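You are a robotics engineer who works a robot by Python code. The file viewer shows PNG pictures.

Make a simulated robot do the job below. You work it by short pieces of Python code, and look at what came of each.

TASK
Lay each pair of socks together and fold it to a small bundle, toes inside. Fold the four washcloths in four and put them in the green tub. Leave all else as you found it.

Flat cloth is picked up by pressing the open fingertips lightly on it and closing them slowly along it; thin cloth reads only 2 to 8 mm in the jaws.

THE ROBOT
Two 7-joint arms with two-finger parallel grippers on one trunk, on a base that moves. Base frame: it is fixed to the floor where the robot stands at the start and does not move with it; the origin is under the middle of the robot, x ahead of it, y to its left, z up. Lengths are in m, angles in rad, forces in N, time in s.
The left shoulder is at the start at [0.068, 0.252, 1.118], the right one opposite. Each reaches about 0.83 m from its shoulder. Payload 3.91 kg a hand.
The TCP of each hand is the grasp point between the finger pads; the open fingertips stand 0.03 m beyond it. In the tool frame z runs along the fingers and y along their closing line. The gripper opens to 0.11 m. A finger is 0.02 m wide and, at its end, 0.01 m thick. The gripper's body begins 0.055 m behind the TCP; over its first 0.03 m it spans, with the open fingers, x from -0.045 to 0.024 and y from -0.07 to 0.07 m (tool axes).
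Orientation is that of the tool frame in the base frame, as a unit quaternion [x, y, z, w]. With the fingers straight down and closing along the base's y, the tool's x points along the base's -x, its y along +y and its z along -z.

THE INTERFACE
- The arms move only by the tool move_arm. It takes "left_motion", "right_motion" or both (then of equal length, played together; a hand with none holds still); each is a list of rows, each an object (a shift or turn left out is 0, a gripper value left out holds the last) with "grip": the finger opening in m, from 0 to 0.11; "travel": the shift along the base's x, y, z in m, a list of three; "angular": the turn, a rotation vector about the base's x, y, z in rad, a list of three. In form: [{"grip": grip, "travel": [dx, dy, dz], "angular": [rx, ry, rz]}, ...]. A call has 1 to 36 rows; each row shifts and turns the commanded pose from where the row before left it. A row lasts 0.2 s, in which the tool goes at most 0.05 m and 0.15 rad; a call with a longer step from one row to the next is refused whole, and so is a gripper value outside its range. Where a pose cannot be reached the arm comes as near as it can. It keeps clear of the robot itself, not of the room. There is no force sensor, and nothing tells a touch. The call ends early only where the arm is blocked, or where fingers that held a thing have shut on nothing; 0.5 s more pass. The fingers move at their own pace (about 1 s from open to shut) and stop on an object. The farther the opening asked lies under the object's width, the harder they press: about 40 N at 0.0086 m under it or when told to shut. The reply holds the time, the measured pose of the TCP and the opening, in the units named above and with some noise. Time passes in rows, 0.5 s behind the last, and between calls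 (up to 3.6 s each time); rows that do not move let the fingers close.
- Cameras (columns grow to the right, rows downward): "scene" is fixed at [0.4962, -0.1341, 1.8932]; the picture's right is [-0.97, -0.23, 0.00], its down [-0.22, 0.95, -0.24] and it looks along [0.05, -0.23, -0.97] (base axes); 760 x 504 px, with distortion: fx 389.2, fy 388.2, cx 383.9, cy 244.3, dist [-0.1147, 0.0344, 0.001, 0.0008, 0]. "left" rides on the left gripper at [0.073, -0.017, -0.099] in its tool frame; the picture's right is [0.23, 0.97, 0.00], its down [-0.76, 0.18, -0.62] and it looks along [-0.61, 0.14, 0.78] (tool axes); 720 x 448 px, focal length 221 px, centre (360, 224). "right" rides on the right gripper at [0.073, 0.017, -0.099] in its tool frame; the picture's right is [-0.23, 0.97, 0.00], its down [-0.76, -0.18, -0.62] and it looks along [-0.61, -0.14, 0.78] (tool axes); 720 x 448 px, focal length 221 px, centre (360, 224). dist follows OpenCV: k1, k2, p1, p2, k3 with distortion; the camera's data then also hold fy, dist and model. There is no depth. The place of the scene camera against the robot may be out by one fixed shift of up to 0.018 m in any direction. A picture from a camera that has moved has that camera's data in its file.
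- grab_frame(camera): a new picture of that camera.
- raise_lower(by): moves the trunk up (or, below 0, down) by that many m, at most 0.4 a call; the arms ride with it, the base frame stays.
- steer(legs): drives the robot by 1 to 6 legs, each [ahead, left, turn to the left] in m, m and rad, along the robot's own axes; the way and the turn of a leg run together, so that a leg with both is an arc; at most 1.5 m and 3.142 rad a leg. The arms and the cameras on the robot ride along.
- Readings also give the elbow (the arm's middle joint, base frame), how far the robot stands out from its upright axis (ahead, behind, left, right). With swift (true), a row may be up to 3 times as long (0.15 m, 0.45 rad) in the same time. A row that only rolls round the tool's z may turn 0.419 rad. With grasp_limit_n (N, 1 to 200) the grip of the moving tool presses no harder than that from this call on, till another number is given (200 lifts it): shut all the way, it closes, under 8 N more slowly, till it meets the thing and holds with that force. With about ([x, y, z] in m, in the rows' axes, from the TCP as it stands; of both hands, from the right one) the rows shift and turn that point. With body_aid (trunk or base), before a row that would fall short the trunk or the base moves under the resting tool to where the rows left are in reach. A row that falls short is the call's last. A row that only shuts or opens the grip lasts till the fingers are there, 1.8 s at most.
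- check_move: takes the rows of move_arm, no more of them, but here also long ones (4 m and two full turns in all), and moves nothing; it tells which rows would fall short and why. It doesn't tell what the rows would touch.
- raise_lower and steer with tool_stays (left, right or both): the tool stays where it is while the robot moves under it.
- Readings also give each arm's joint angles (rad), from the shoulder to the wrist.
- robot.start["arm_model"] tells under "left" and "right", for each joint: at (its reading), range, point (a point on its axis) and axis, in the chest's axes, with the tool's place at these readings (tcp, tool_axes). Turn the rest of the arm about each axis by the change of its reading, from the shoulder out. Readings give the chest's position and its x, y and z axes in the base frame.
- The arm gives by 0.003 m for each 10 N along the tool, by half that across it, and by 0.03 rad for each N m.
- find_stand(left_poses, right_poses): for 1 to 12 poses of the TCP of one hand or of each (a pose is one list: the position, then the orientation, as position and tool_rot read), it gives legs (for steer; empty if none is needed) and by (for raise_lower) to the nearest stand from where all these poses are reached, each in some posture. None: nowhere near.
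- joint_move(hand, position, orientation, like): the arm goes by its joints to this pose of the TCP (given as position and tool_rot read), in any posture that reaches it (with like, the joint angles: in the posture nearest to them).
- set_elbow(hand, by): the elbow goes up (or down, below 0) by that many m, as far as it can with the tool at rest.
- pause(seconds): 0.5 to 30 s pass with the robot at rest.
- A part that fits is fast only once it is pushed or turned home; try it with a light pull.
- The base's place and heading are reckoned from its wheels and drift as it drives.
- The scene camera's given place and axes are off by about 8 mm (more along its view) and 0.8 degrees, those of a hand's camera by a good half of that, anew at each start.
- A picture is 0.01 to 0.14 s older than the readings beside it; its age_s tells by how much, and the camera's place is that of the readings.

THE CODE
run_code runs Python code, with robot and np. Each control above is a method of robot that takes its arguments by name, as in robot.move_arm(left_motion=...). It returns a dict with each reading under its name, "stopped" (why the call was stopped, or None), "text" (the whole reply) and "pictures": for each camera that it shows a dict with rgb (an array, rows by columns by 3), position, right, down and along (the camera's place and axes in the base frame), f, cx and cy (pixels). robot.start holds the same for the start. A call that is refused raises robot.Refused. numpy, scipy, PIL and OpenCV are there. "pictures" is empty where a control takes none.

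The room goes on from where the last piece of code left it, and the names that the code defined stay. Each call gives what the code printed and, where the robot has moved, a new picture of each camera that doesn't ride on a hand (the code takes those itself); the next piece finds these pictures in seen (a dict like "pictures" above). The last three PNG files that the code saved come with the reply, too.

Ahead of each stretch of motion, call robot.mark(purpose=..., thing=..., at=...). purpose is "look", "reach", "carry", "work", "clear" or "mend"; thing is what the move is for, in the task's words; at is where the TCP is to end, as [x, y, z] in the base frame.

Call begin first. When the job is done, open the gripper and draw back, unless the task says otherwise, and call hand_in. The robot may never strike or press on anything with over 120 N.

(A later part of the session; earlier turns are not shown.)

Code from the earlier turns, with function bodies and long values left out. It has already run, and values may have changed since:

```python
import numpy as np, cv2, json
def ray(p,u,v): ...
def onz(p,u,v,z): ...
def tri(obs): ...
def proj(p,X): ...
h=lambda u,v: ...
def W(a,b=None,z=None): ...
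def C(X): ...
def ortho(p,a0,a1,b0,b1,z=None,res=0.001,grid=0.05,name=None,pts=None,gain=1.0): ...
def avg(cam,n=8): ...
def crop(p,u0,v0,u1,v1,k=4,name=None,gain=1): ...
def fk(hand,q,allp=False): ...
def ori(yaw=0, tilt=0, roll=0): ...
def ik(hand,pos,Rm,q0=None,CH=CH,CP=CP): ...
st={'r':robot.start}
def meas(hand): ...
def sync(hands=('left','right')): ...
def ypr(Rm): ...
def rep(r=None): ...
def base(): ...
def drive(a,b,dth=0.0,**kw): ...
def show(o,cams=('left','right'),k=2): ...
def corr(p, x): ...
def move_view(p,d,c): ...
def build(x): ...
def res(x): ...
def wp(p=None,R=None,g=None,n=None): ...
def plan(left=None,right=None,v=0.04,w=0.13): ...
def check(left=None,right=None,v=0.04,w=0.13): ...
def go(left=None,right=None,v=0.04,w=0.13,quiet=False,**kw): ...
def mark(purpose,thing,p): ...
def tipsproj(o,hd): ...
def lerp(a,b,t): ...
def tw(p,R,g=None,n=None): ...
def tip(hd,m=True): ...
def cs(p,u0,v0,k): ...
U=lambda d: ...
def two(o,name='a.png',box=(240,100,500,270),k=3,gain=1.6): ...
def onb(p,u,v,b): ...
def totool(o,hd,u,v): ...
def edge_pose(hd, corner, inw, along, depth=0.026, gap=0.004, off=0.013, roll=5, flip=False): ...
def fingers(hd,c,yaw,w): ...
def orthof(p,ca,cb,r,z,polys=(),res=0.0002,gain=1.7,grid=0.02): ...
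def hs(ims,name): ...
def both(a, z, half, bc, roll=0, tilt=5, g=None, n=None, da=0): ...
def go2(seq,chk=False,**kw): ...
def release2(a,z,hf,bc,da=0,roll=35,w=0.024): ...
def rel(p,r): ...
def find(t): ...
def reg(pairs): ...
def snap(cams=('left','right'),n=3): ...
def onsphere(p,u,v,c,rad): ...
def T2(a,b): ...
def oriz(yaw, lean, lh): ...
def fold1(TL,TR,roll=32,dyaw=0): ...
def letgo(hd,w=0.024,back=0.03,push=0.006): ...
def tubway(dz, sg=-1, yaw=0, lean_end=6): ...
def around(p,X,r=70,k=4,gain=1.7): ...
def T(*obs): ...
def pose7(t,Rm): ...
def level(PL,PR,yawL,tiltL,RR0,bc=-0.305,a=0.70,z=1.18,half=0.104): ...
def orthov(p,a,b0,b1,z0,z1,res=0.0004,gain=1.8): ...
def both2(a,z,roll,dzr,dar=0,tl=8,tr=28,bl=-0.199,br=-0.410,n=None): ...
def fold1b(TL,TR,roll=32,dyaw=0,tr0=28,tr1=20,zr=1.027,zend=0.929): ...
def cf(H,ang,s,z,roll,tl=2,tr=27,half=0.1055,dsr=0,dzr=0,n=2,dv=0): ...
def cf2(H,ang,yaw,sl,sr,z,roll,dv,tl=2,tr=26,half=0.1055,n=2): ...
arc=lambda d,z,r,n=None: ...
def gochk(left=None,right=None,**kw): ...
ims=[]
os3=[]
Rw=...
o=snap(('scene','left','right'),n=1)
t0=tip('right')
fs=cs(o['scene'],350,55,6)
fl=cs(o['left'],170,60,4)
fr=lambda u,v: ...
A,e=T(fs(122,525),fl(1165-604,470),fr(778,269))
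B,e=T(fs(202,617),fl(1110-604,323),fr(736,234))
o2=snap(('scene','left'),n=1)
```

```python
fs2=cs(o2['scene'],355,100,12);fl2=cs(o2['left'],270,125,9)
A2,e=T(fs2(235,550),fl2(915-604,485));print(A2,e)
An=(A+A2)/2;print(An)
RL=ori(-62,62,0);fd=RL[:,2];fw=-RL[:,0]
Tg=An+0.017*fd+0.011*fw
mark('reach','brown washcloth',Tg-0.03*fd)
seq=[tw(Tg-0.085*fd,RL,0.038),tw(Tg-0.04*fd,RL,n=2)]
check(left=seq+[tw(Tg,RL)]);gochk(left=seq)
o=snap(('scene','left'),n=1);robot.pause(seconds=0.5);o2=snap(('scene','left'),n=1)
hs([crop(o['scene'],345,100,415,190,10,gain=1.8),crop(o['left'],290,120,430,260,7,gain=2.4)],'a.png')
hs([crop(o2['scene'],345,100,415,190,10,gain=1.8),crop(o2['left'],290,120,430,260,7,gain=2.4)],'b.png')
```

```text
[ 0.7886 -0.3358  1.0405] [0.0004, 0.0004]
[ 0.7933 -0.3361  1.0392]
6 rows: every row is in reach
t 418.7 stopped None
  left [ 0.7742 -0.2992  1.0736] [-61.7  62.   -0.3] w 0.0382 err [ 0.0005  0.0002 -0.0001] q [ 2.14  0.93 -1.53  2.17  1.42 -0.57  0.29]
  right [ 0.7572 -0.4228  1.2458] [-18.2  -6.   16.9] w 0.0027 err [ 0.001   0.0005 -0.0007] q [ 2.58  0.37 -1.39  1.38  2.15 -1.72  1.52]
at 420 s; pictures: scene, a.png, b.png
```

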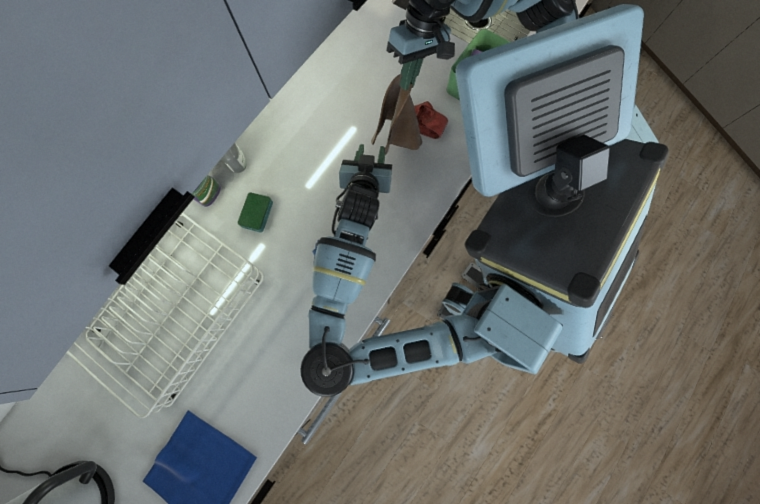

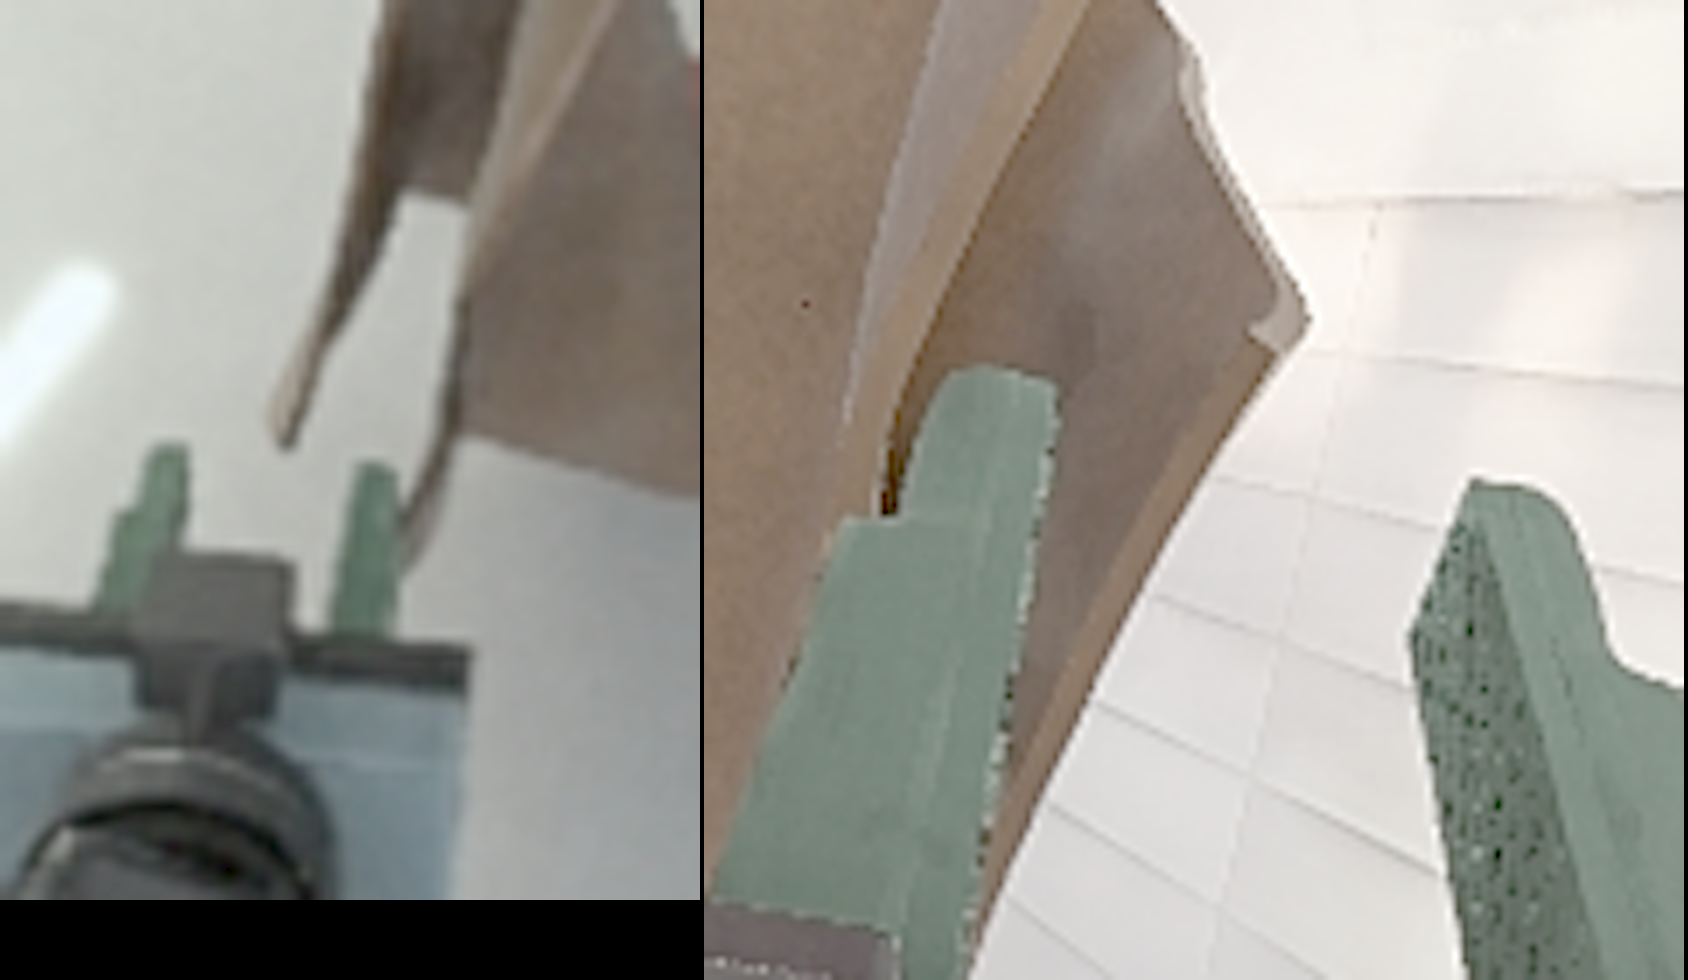

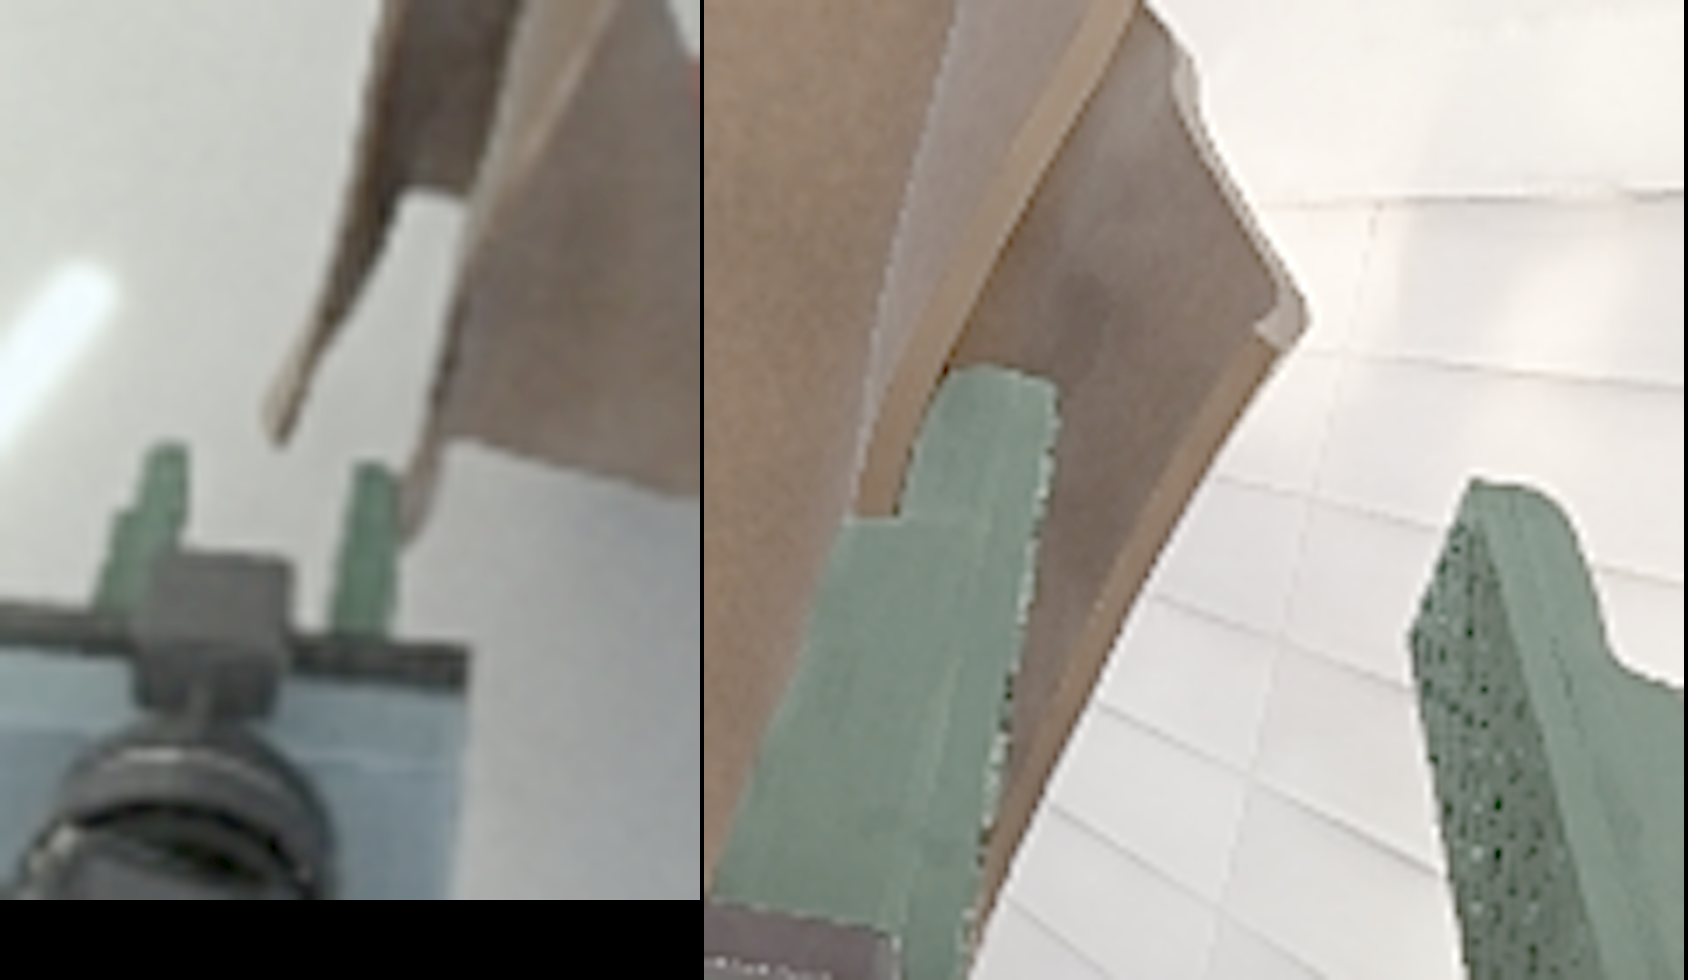

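```python
fs=cs(o2['scene'],345,100,10);fl=cs(o2['left'],290,120,7)
K,e=T(fs(282,445),fl(1270-704,337));print(K,e)
Tg=K+0.017*fd+0.011*fw;print(Tg)
gochk(left=[tw(Tg,RL,0.032,n=3)],quiet=True)
o=snap(('scene','left'),n=1)
hs([crop(o['scene'],345,100,415,190,10,gain=1.8),crop(o['left'],290,120,430,260,7,gain=2.4)],'a.png')
```

```text
[ 0.7945 -0.337   1.0393] [0.0011, 0.0011]
[ 0.804  -0.3548  1.041 ]
at 422 s; pictures: scene, a.png
```

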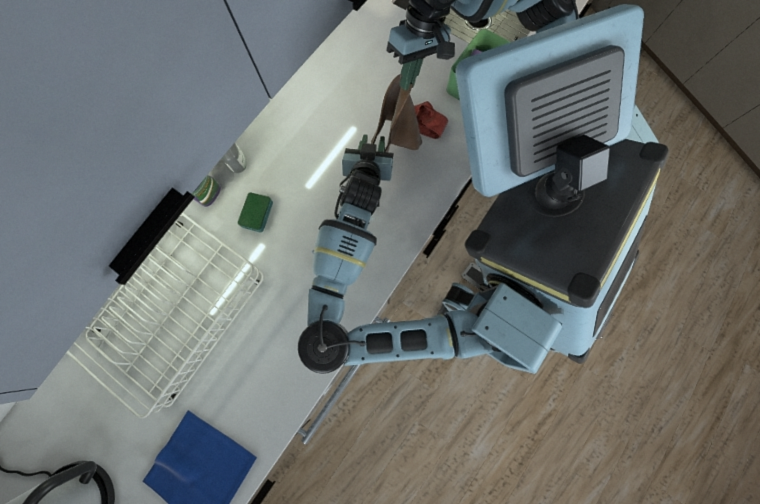

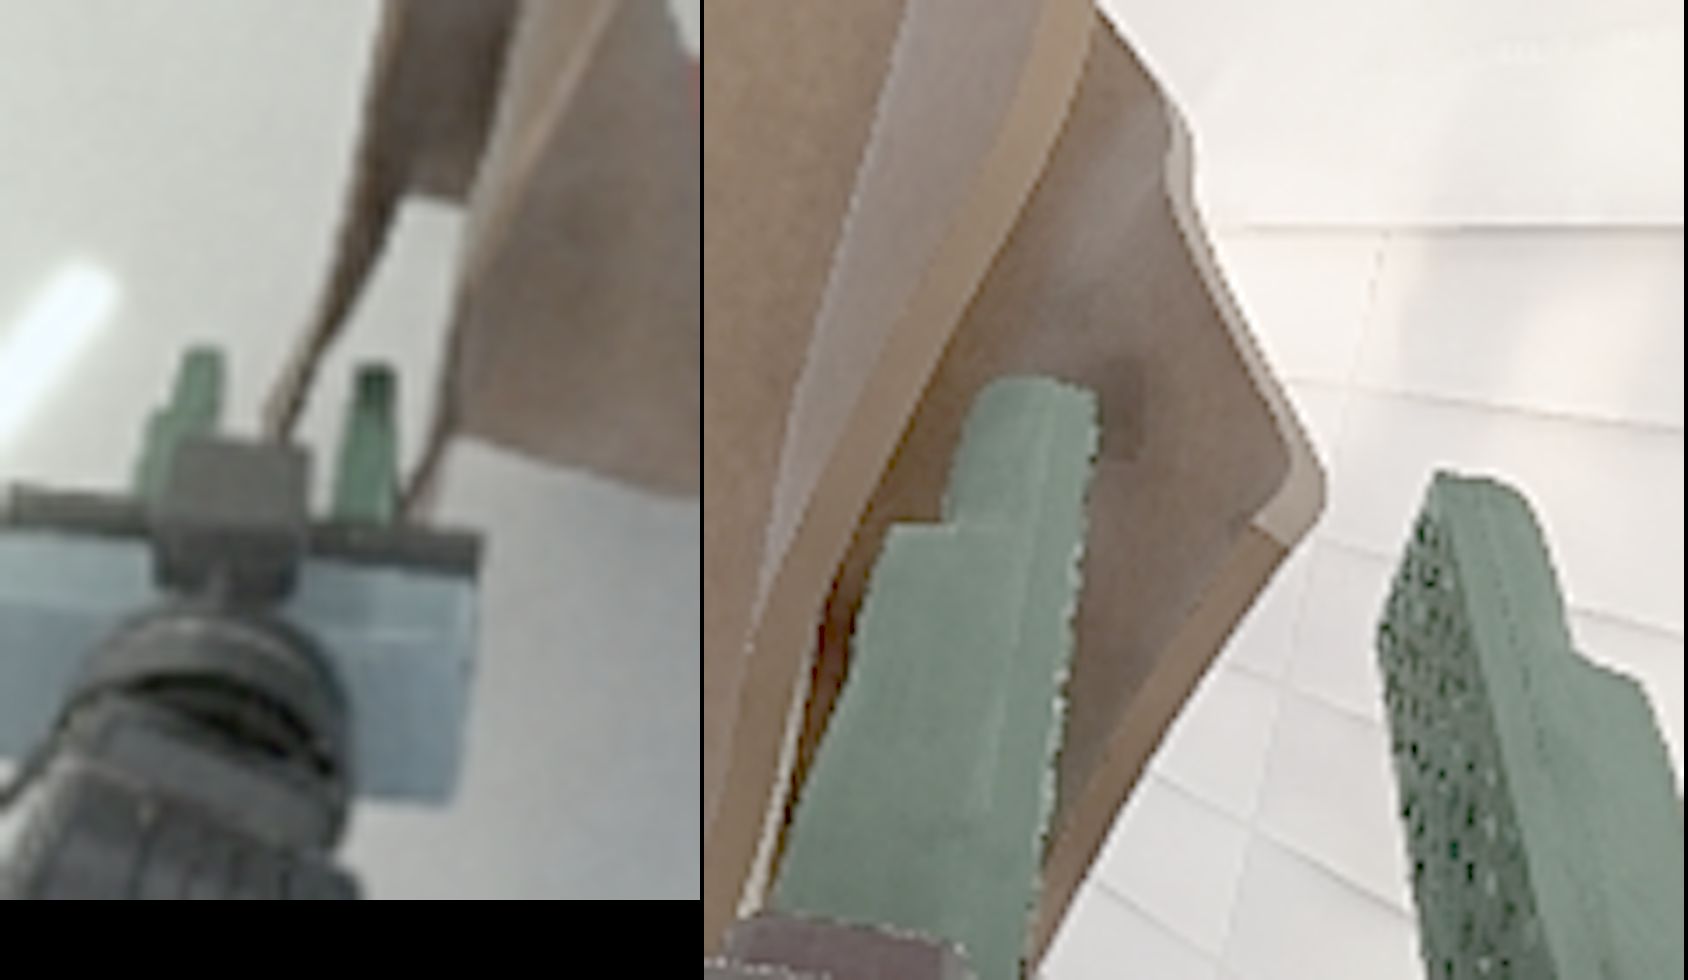

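```python
go(left=[wp(g=0.0,n=4),wp(n=2)],quiet=True);print(st['r']['left_width'])
assert 0.001<st['r']['left_width']<0.006
PL,PR=tip('left',False),tip('right',False);c0=(PL+PR)/2;d0=PL-PR;th0=np.arctan2(d0[1],-d0[2]);bc=-0.305;seq=[]
for f,hl,dz in((0.25,0.094,0.022),(0.5,0.097,0.032),(0.75,0.101,0.022),(1,0.107,0)):
    th=th0+(np.pi/2-th0)*f;c=lerp(c0,[0.705,bc,1.175],f)+[0,0,dz]
    d=np.array([d0[0]/2*(1-f),hl*np.sin(th),-hl*np.cos(th)])
    seq.append((tw(c+d,ori(-62-28*f,62-57*f,0),n=3),tw(c-d,ori(-18+108*f,-6+11*f,17*(1-f)),n=3)))
    print(np.round(c+d,3),np.round(c-d,3))
mark('work','brown washcloth',[0.705,-0.195,1.205])
gochk([s[0] for s in seq],[s[1] for s in seq]);robot.pause(seconds=0.5)
o=snap(('scene','left','right'),n=1)
hs([crop(o['scene'],360,80,470,230,6,gain=1.8),crop(o['left'],310,30,410,200,5,gain=2),crop(o['right'],310,30,410,200,5,gain=2)],'a.png')
```

```text
0.003
[ 0.779 -0.309  1.087] [ 0.743 -0.42   1.239]
[ 0.754 -0.266  1.128] [ 0.73  -0.423  1.241]
[ 0.73  -0.229  1.155] [ 0.718 -0.421  1.217]
[ 0.705 -0.198  1.175] [ 0.705 -0.412  1.175]
t 427.6 stopped None
  left [ 0.7061 -0.1946  1.2055] [-89.7   4.8   0.1] w 0.003 err [0.0011 0.0008 0.0006] q [ 2.63  0.7  -1.46  1.75  2.15 -1.86 -0.38]
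  right [ 0.7051 -0.415   1.2044] [90.   5.1 -0.2] w 0.0027 err [ 0.0001 -0.0004 -0.0005] q [ 2.53  0.33 -1.33  1.59  2.07 -1.84 -0.16]
at 430 s; pictures: scene, a.png
```

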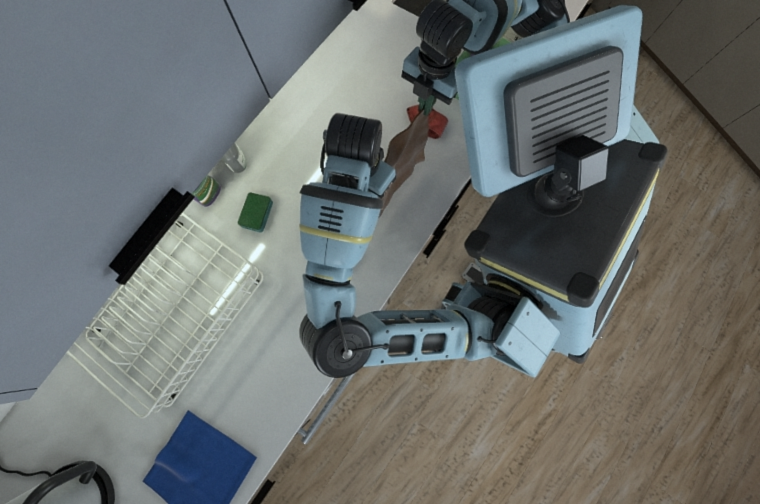

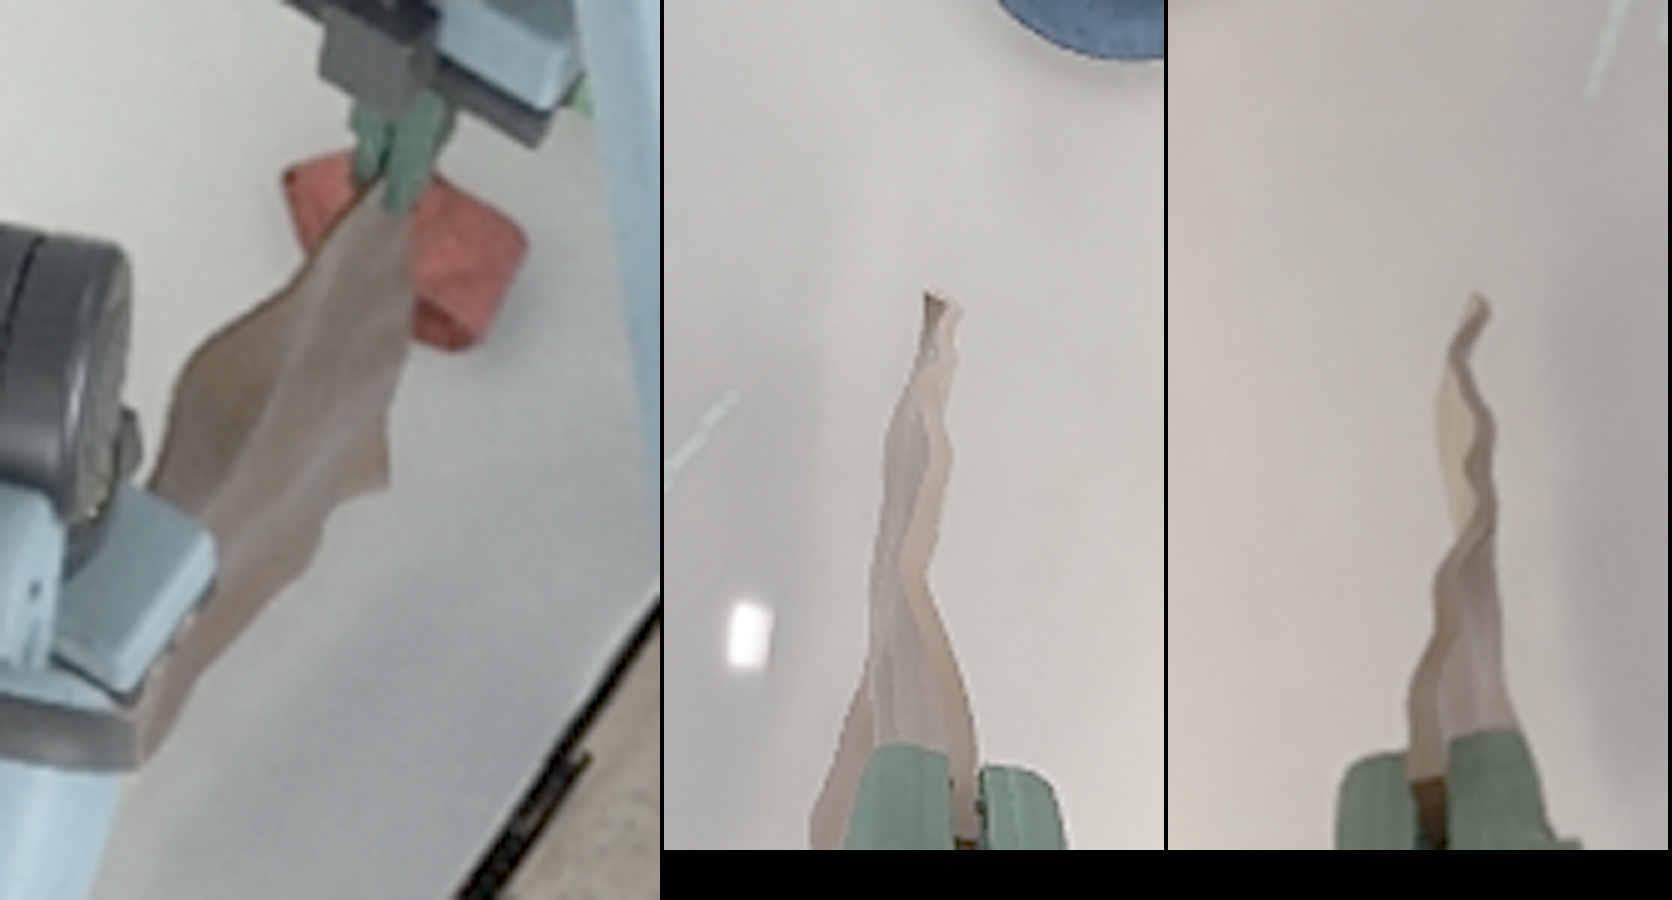

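```python
fs=cs(o['scene'],360,80,6);fl=cs(o['left'],310,30,5);fr=cs(o['right'],310,30,5)
print('right corner',T(fs(388,487),fr(1478-1168,295)))
for z in(0.93,0.945): print('left',np.round(C(onz(*fl(928-664,290),z)),3))
print('top wave',np.round(C(onz(*fs(190,358),1.17)),3))
```

```text
right corner (array([ 0.6853, -0.4166,  0.9443]), [0.0023, 0.0023])
left [ 0.696 -0.184  0.93 ]
left [ 0.695 -0.181  0.945]
top wave [ 0.723 -0.312  1.17 ]
at 430 s; pictures: none, as the robot has not moved
```

```python
mark('work','brown washcloth',[0.845,-0.193,1.058])
seq=[both(0.708,1.155,0.109,bc,0,4,n=2),both(0.738,1.13,0.11,bc,0,4,n=2),both(0.845,1.028,0.11,bc,0,3,n=6)]
gochk([s[0] for s in seq],[s[1] for s in seq])
o=snap(('scene','left','right'),n=2)
hs([ortho(o['left'],0.64,0.92,-0.47,-0.14,z=0.916,res=0.0004,grid=0.02,gain=1.6),ortho(o['right'],0.64,0.92,-0.47,-0.14,z=0.916,res=0.0004,grid=0.02,gain=1.6)],'a.png')
ortho(o['scene'],0.64,0.92,-0.47,-0.14,z=0.916,res=0.0004,grid=0.02,gain=1.6,name='b.png');None
```

```text
t 433.0 stopped None
  left [ 0.8452 -0.1926  1.0583] [-89.8   2.8   0.2] w 0.003 err [0.0002 0.0008 0.0003] q [ 2.37  0.57 -1.65  1.45  1.84 -1.65 -0.68]
  right [ 0.8451 -0.4163  1.0574] [89.8  2.9 -0.2] w 0.0027 err [ 0.0001  0.0002 -0.0006] q [ 2.3   0.23 -1.54  1.26  1.78 -1.67 -0.52]
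at 433 s; pictures: scene, a.png, b.png
```

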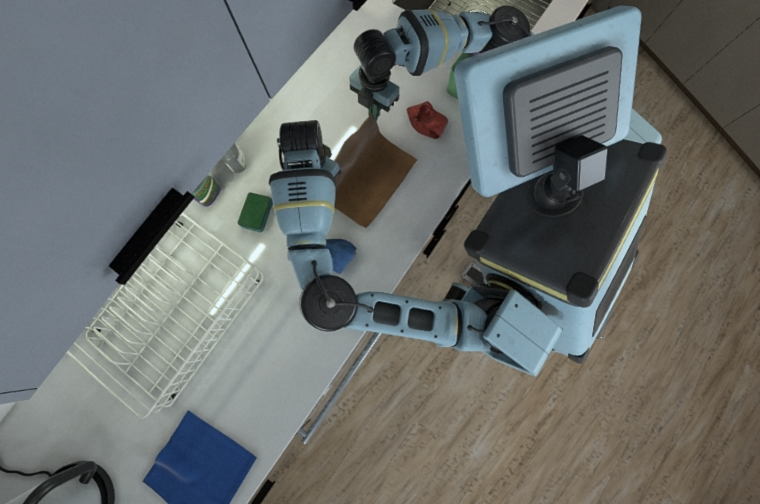

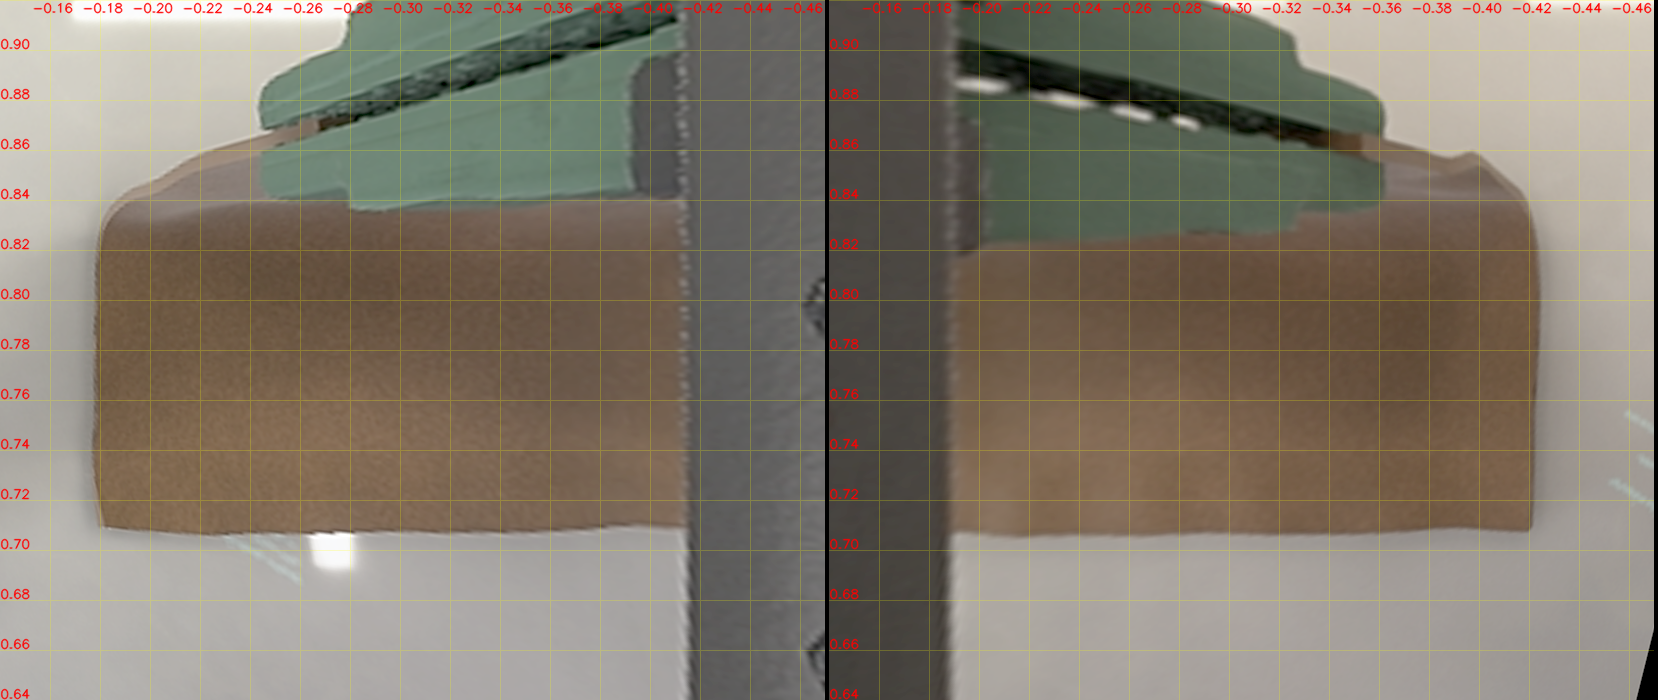

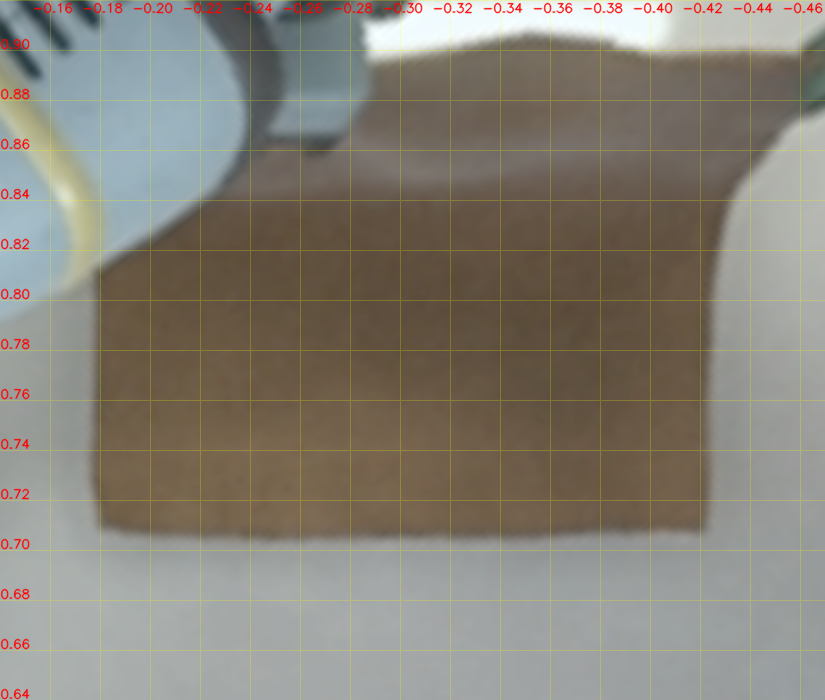

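```python
seq=fold1((0.723,-0.191),(0.722,-0.411),roll=30)
mark('work','brown washcloth',[0.708,-0.191,0.955])
check([s[0] for s in seq],[s[1] for s in seq])
go2(seq[:4])
o=snap(('scene','left','right'),n=2)
hs([ortho(o['left'],0.66,0.88,-0.34,-0.12,z=0.917,res=0.0003,grid=0.02,gain=1.9),ortho(o['right'],0.66,0.88,-0.48,-0.26,z=0.917,res=0.0003,grid=0.02,gain=1.9)],'a.png')
hs([crop(o['left'],290,130,440,230,6,gain=2.2),crop(o['right'],280,130,430,230,6,gain=2.2)],'b.png')
```

```text
9 rows: every row is in reach
t 435.7 stopped None
  left [ 0.7129 -0.19    0.9678] [-90.2   0.4  28.1] w 0.0029 err [0.0005 0.0009 0.0005] q [ 2.32  0.87 -1.79  2.41  1.17 -1.42  0.02]
  right [ 0.7123 -0.411   0.9669] [ 90.    0.3 -28.1] w 0.0027 err [ 0.0007  0.0002 -0.0004] q [ 2.28  0.36 -1.73  2.18  1.22 -1.51  0.28]
at 436 s; pictures: scene, a.png, b.png
```

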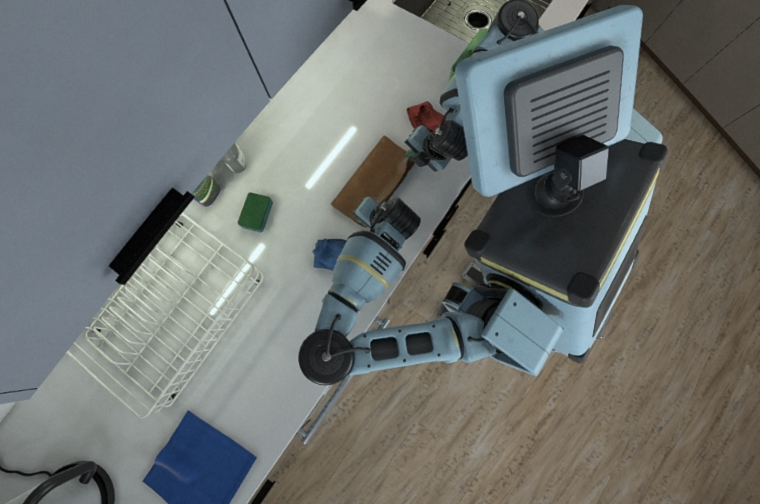

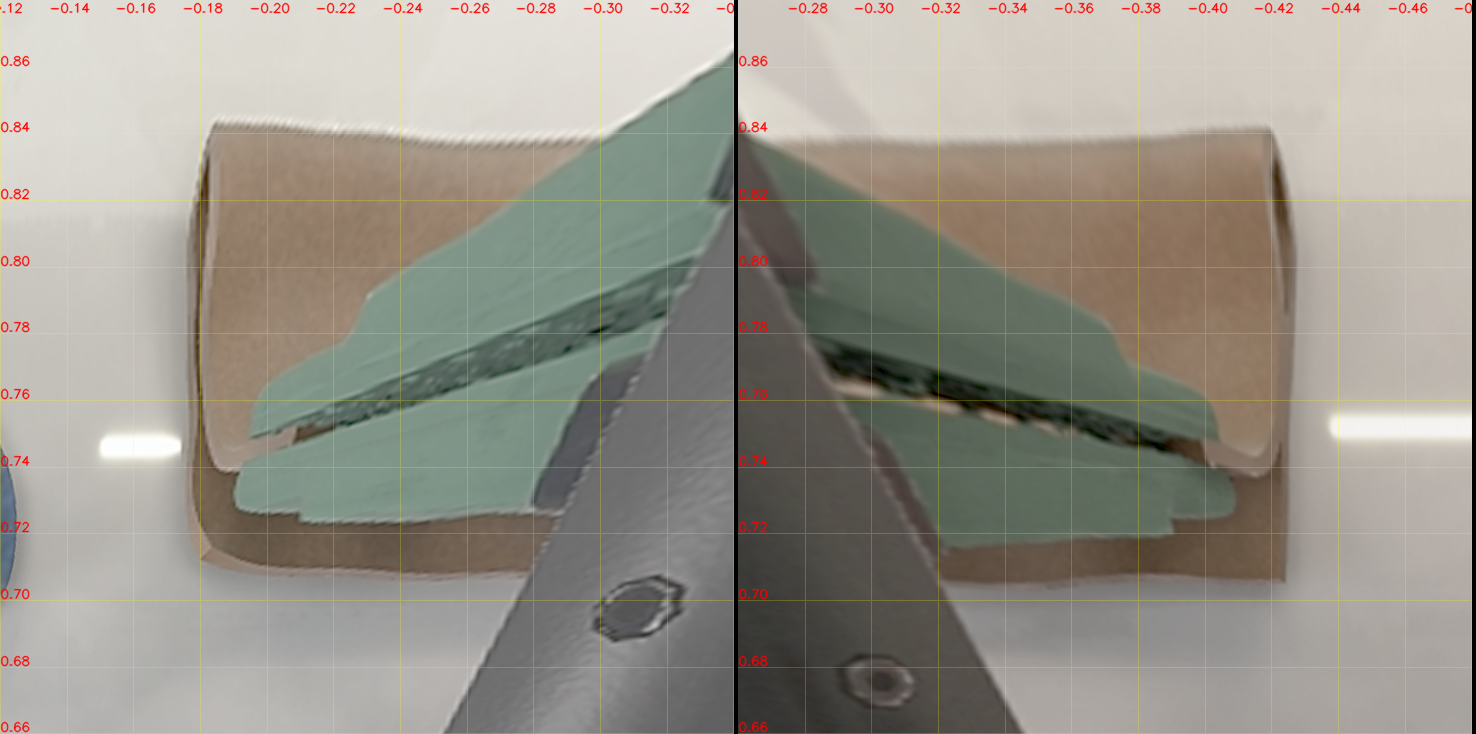

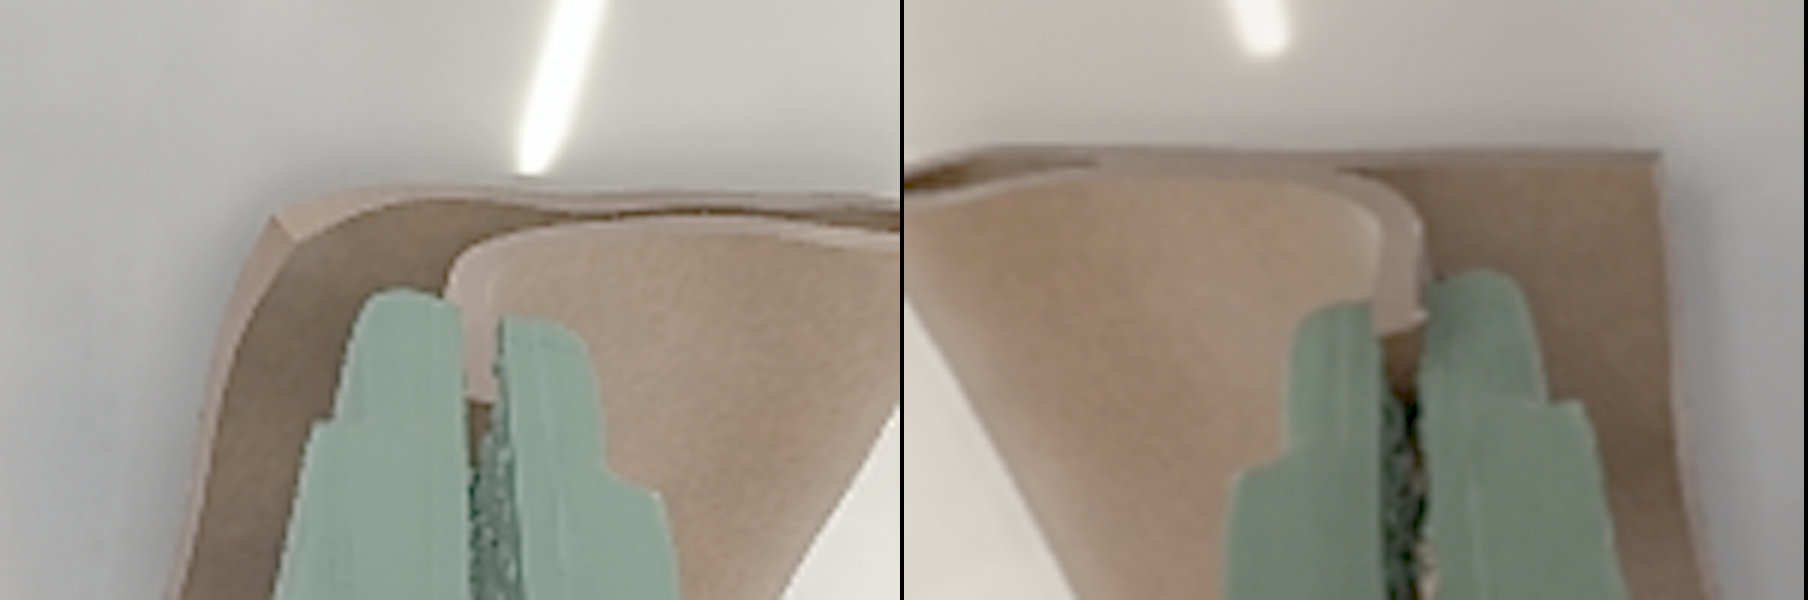

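```python
go2(seq[4:],quiet=True)
mark('clear','brown washcloth',[0.70,-0.19,0.98])
gochk(letgo('left',0.024,0.022,0.003),letgo('right',0.024,0.022,0.003),quiet=True)
mark('reach','brown washcloth',[0.765,-0.385,1.03])
Lw=[tw([0.72,-0.20,0.995],ori(-80,0,20),0.03),tw([0.745,-0.27,1.01],ori(-45,0,10)),tw([0.765,-0.385,1.0],ori(-6,0,4),0.038)]
Rw=[tw([0.715,-0.43,1.0],ori(80,0,-20),0.03),tw([0.725,-0.53,1.045],ori(48,0,-8)),tw([0.735,-0.62,1.06],ori(15,0,2),0.042)]
gochk(Lw,Rw)
o=snap(('scene','left','right'),n=2)
hs([ortho(o['left'],0.66,0.88,-0.48,-0.14,z=0.919,res=0.0004,grid=0.02,gain=1.8),ortho(o['right'],0.66,0.88,-0.48,-0.14,z=0.919,res=0.0004,grid=0.02,gain=1.8)],'a.png')
```

```text
t 440.9 stopped None
  left [ 0.765  -0.3868  1.0303] [-5.9  0.1  4.1] w 0.038 err [0.0003 0.0002 0.0004] q [ 2.37  0.13 -1.67  1.48  1.86 -1.61  1.23]
  right [ 0.7352 -0.621   1.0891] [15.1  0.   2. ] w 0.0428 err [-0.      0.     -0.0009] q [ 2.42  0.9  -1.54  1.9   1.91 -1.77  0.78]
at 441 s; pictures: scene, a.png
```

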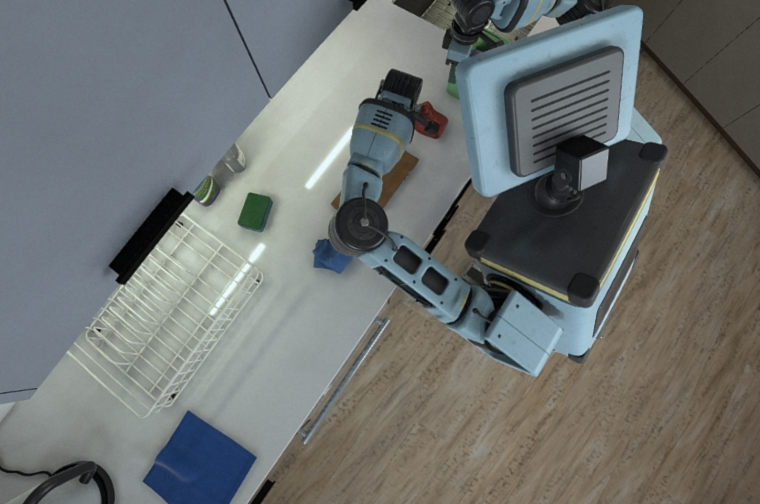

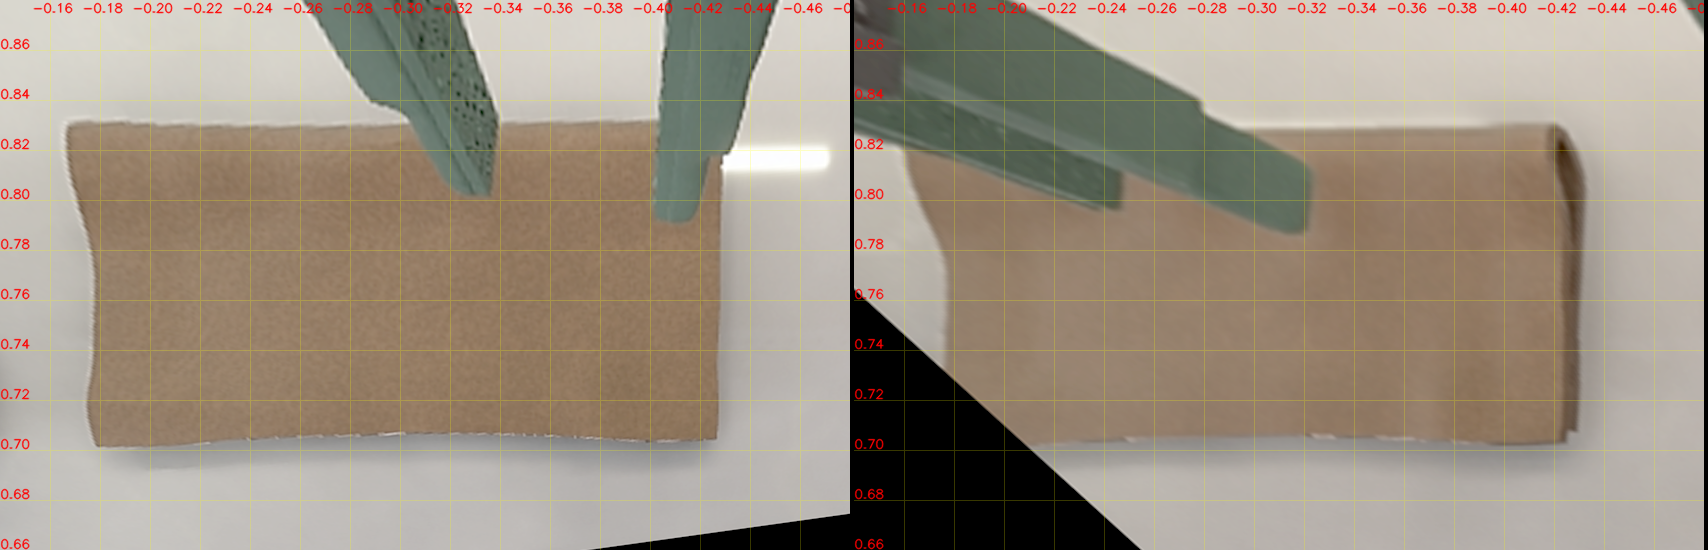

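```python
c,yaw,roll,w=edge_pose('left',(0.767,-0.4285),90,0,depth=0.034,gap=0.004,off=0,roll=5)
R0=ori(yaw,0,roll);dv=U(90);P0=c+0.009*dv
mark('reach','brown washcloth',[*c,0.943])
gochk(left=[tw([*c,0.945],R0,w,n=2),tw([*c,0.9135],R0,w,n=2),tw([*P0,0.9135],R0,0.0,n=7),wp(n=2)],quiet=True)
print(st['r']['left_width'],tip('left'));assert st['r']['left_width']>0.003
arc=lambda d,z,r,n=None:tw([*(P0+dv*d),z],ori(0,0,-r),n=n)
mark('work','brown washcloth',[0.767,-0.185,0.963])
gochk(left=[arc(0.007,0.95,0,2),arc(0.031,0.985,6,2)])
o=snap(n=2);hs([crop(o['left'],260,60,500,300,4,gain=1.7),crop(o['right'],440,100,620,300,4,gain=1.7)],'a.png')
```

```text
0.0074 [ 0.7678 -0.4053  0.917 ]
t 444.8 stopped None
  left [ 0.768  -0.3698  1.0151] [-0.1 -0.1 -6. ] w 0.0074 err [0.001  0.0006 0.0003] q [ 2.31  0.28 -1.64  1.61  1.84 -1.46  1.32]
  right [ 0.7351 -0.6211  1.0889] [15.1  0.   2. ] w 0.0428 err [-0.0002 -0.0001 -0.0011] q [ 2.42  0.9  -1.54  1.9   1.91 -1.77  0.77]
at 445 s; pictures: scene, a.png
```

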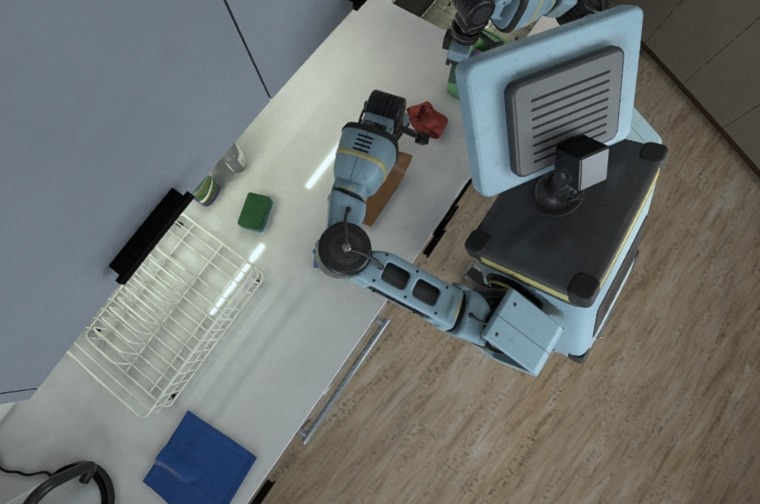

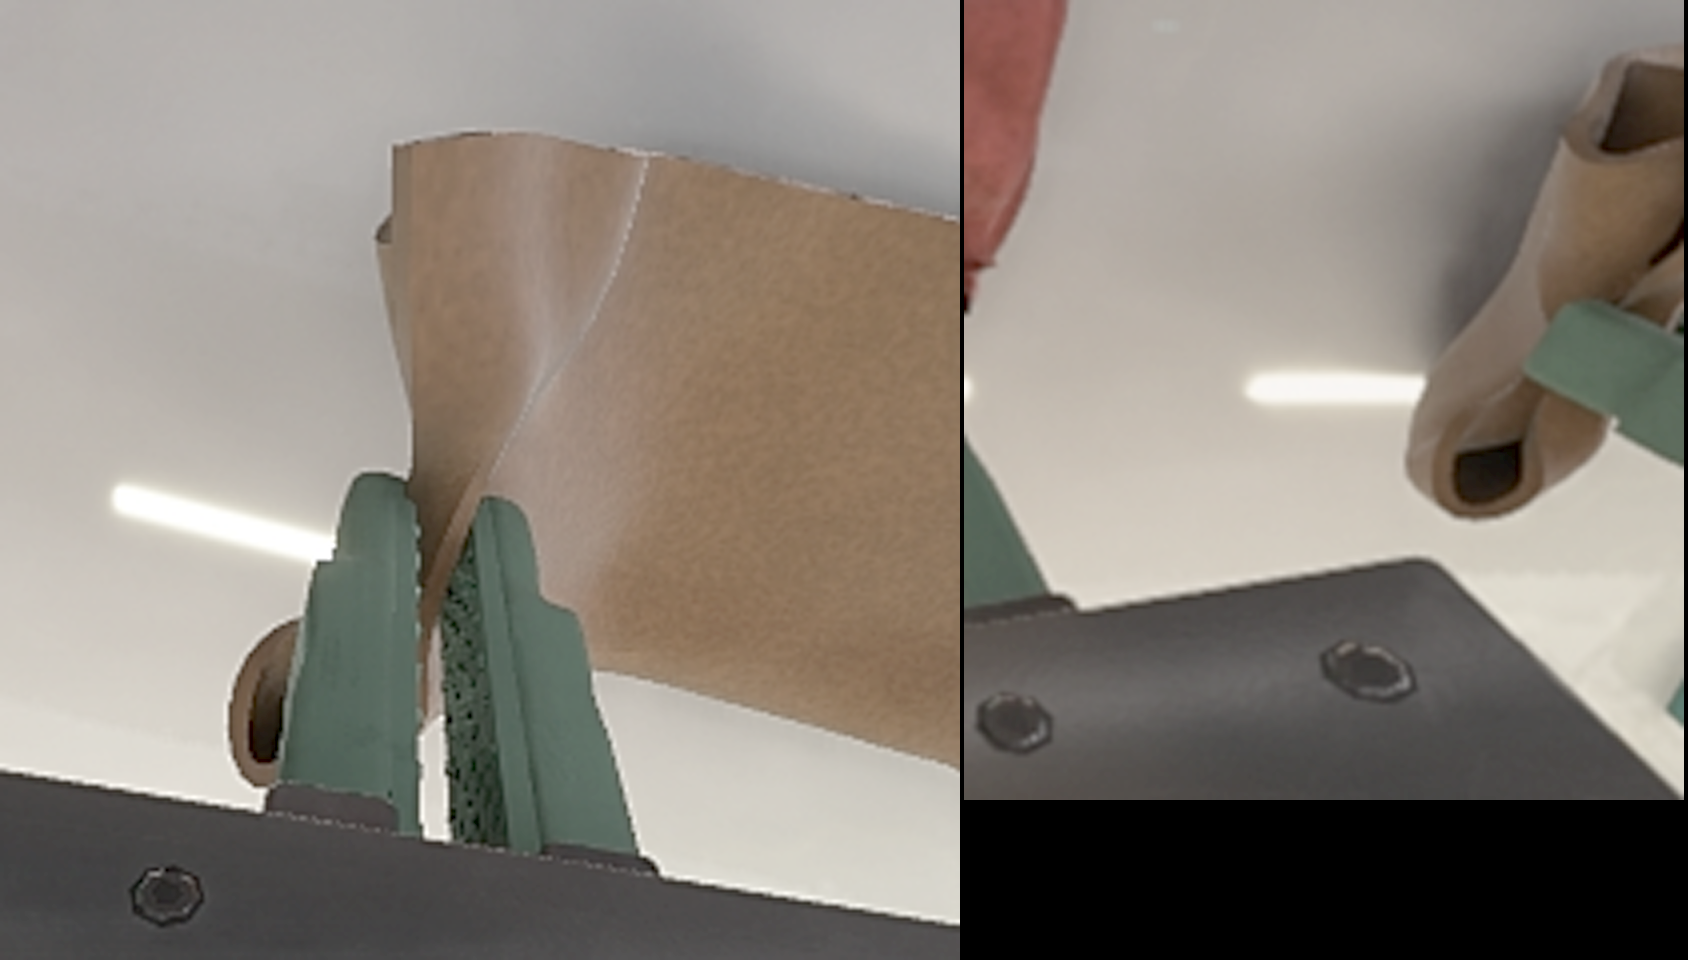

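```python
gochk(left=[arc(0.07,1.005,13,2),arc(0.115,1.003,20,2),arc(0.155,0.982,26,2),arc(0.183,0.957,30,2)])
print(tip('left'))
o=snap(('left','right','scene'),n=2);hs([crop(o['left'],260,30,500,280,4,gain=2),ortho(o['left'],0.66,0.88,-0.36,-0.12,z=0.92,res=0.0003,grid=0.02,gain=1.8)],'a.png')
```

```text
t 446.9 stopped None
  left [ 0.7681 -0.2055  0.9832] [ -0.3  -0.2 -30.2] w 0.0072 err [0.0011 0.001  0.0002] q [ 2.11  0.92 -1.54  1.89  1.93 -1.2   0.92]
  right [ 0.7354 -0.621   1.089 ] [15.1  0.   2. ] w 0.0428 err [ 0.0001 -0.     -0.001 ] q [ 2.42  0.9  -1.53  1.9   1.92 -1.77  0.78]
[ 0.768  -0.2206  0.9573]
at 447 s; pictures: scene, a.png
```

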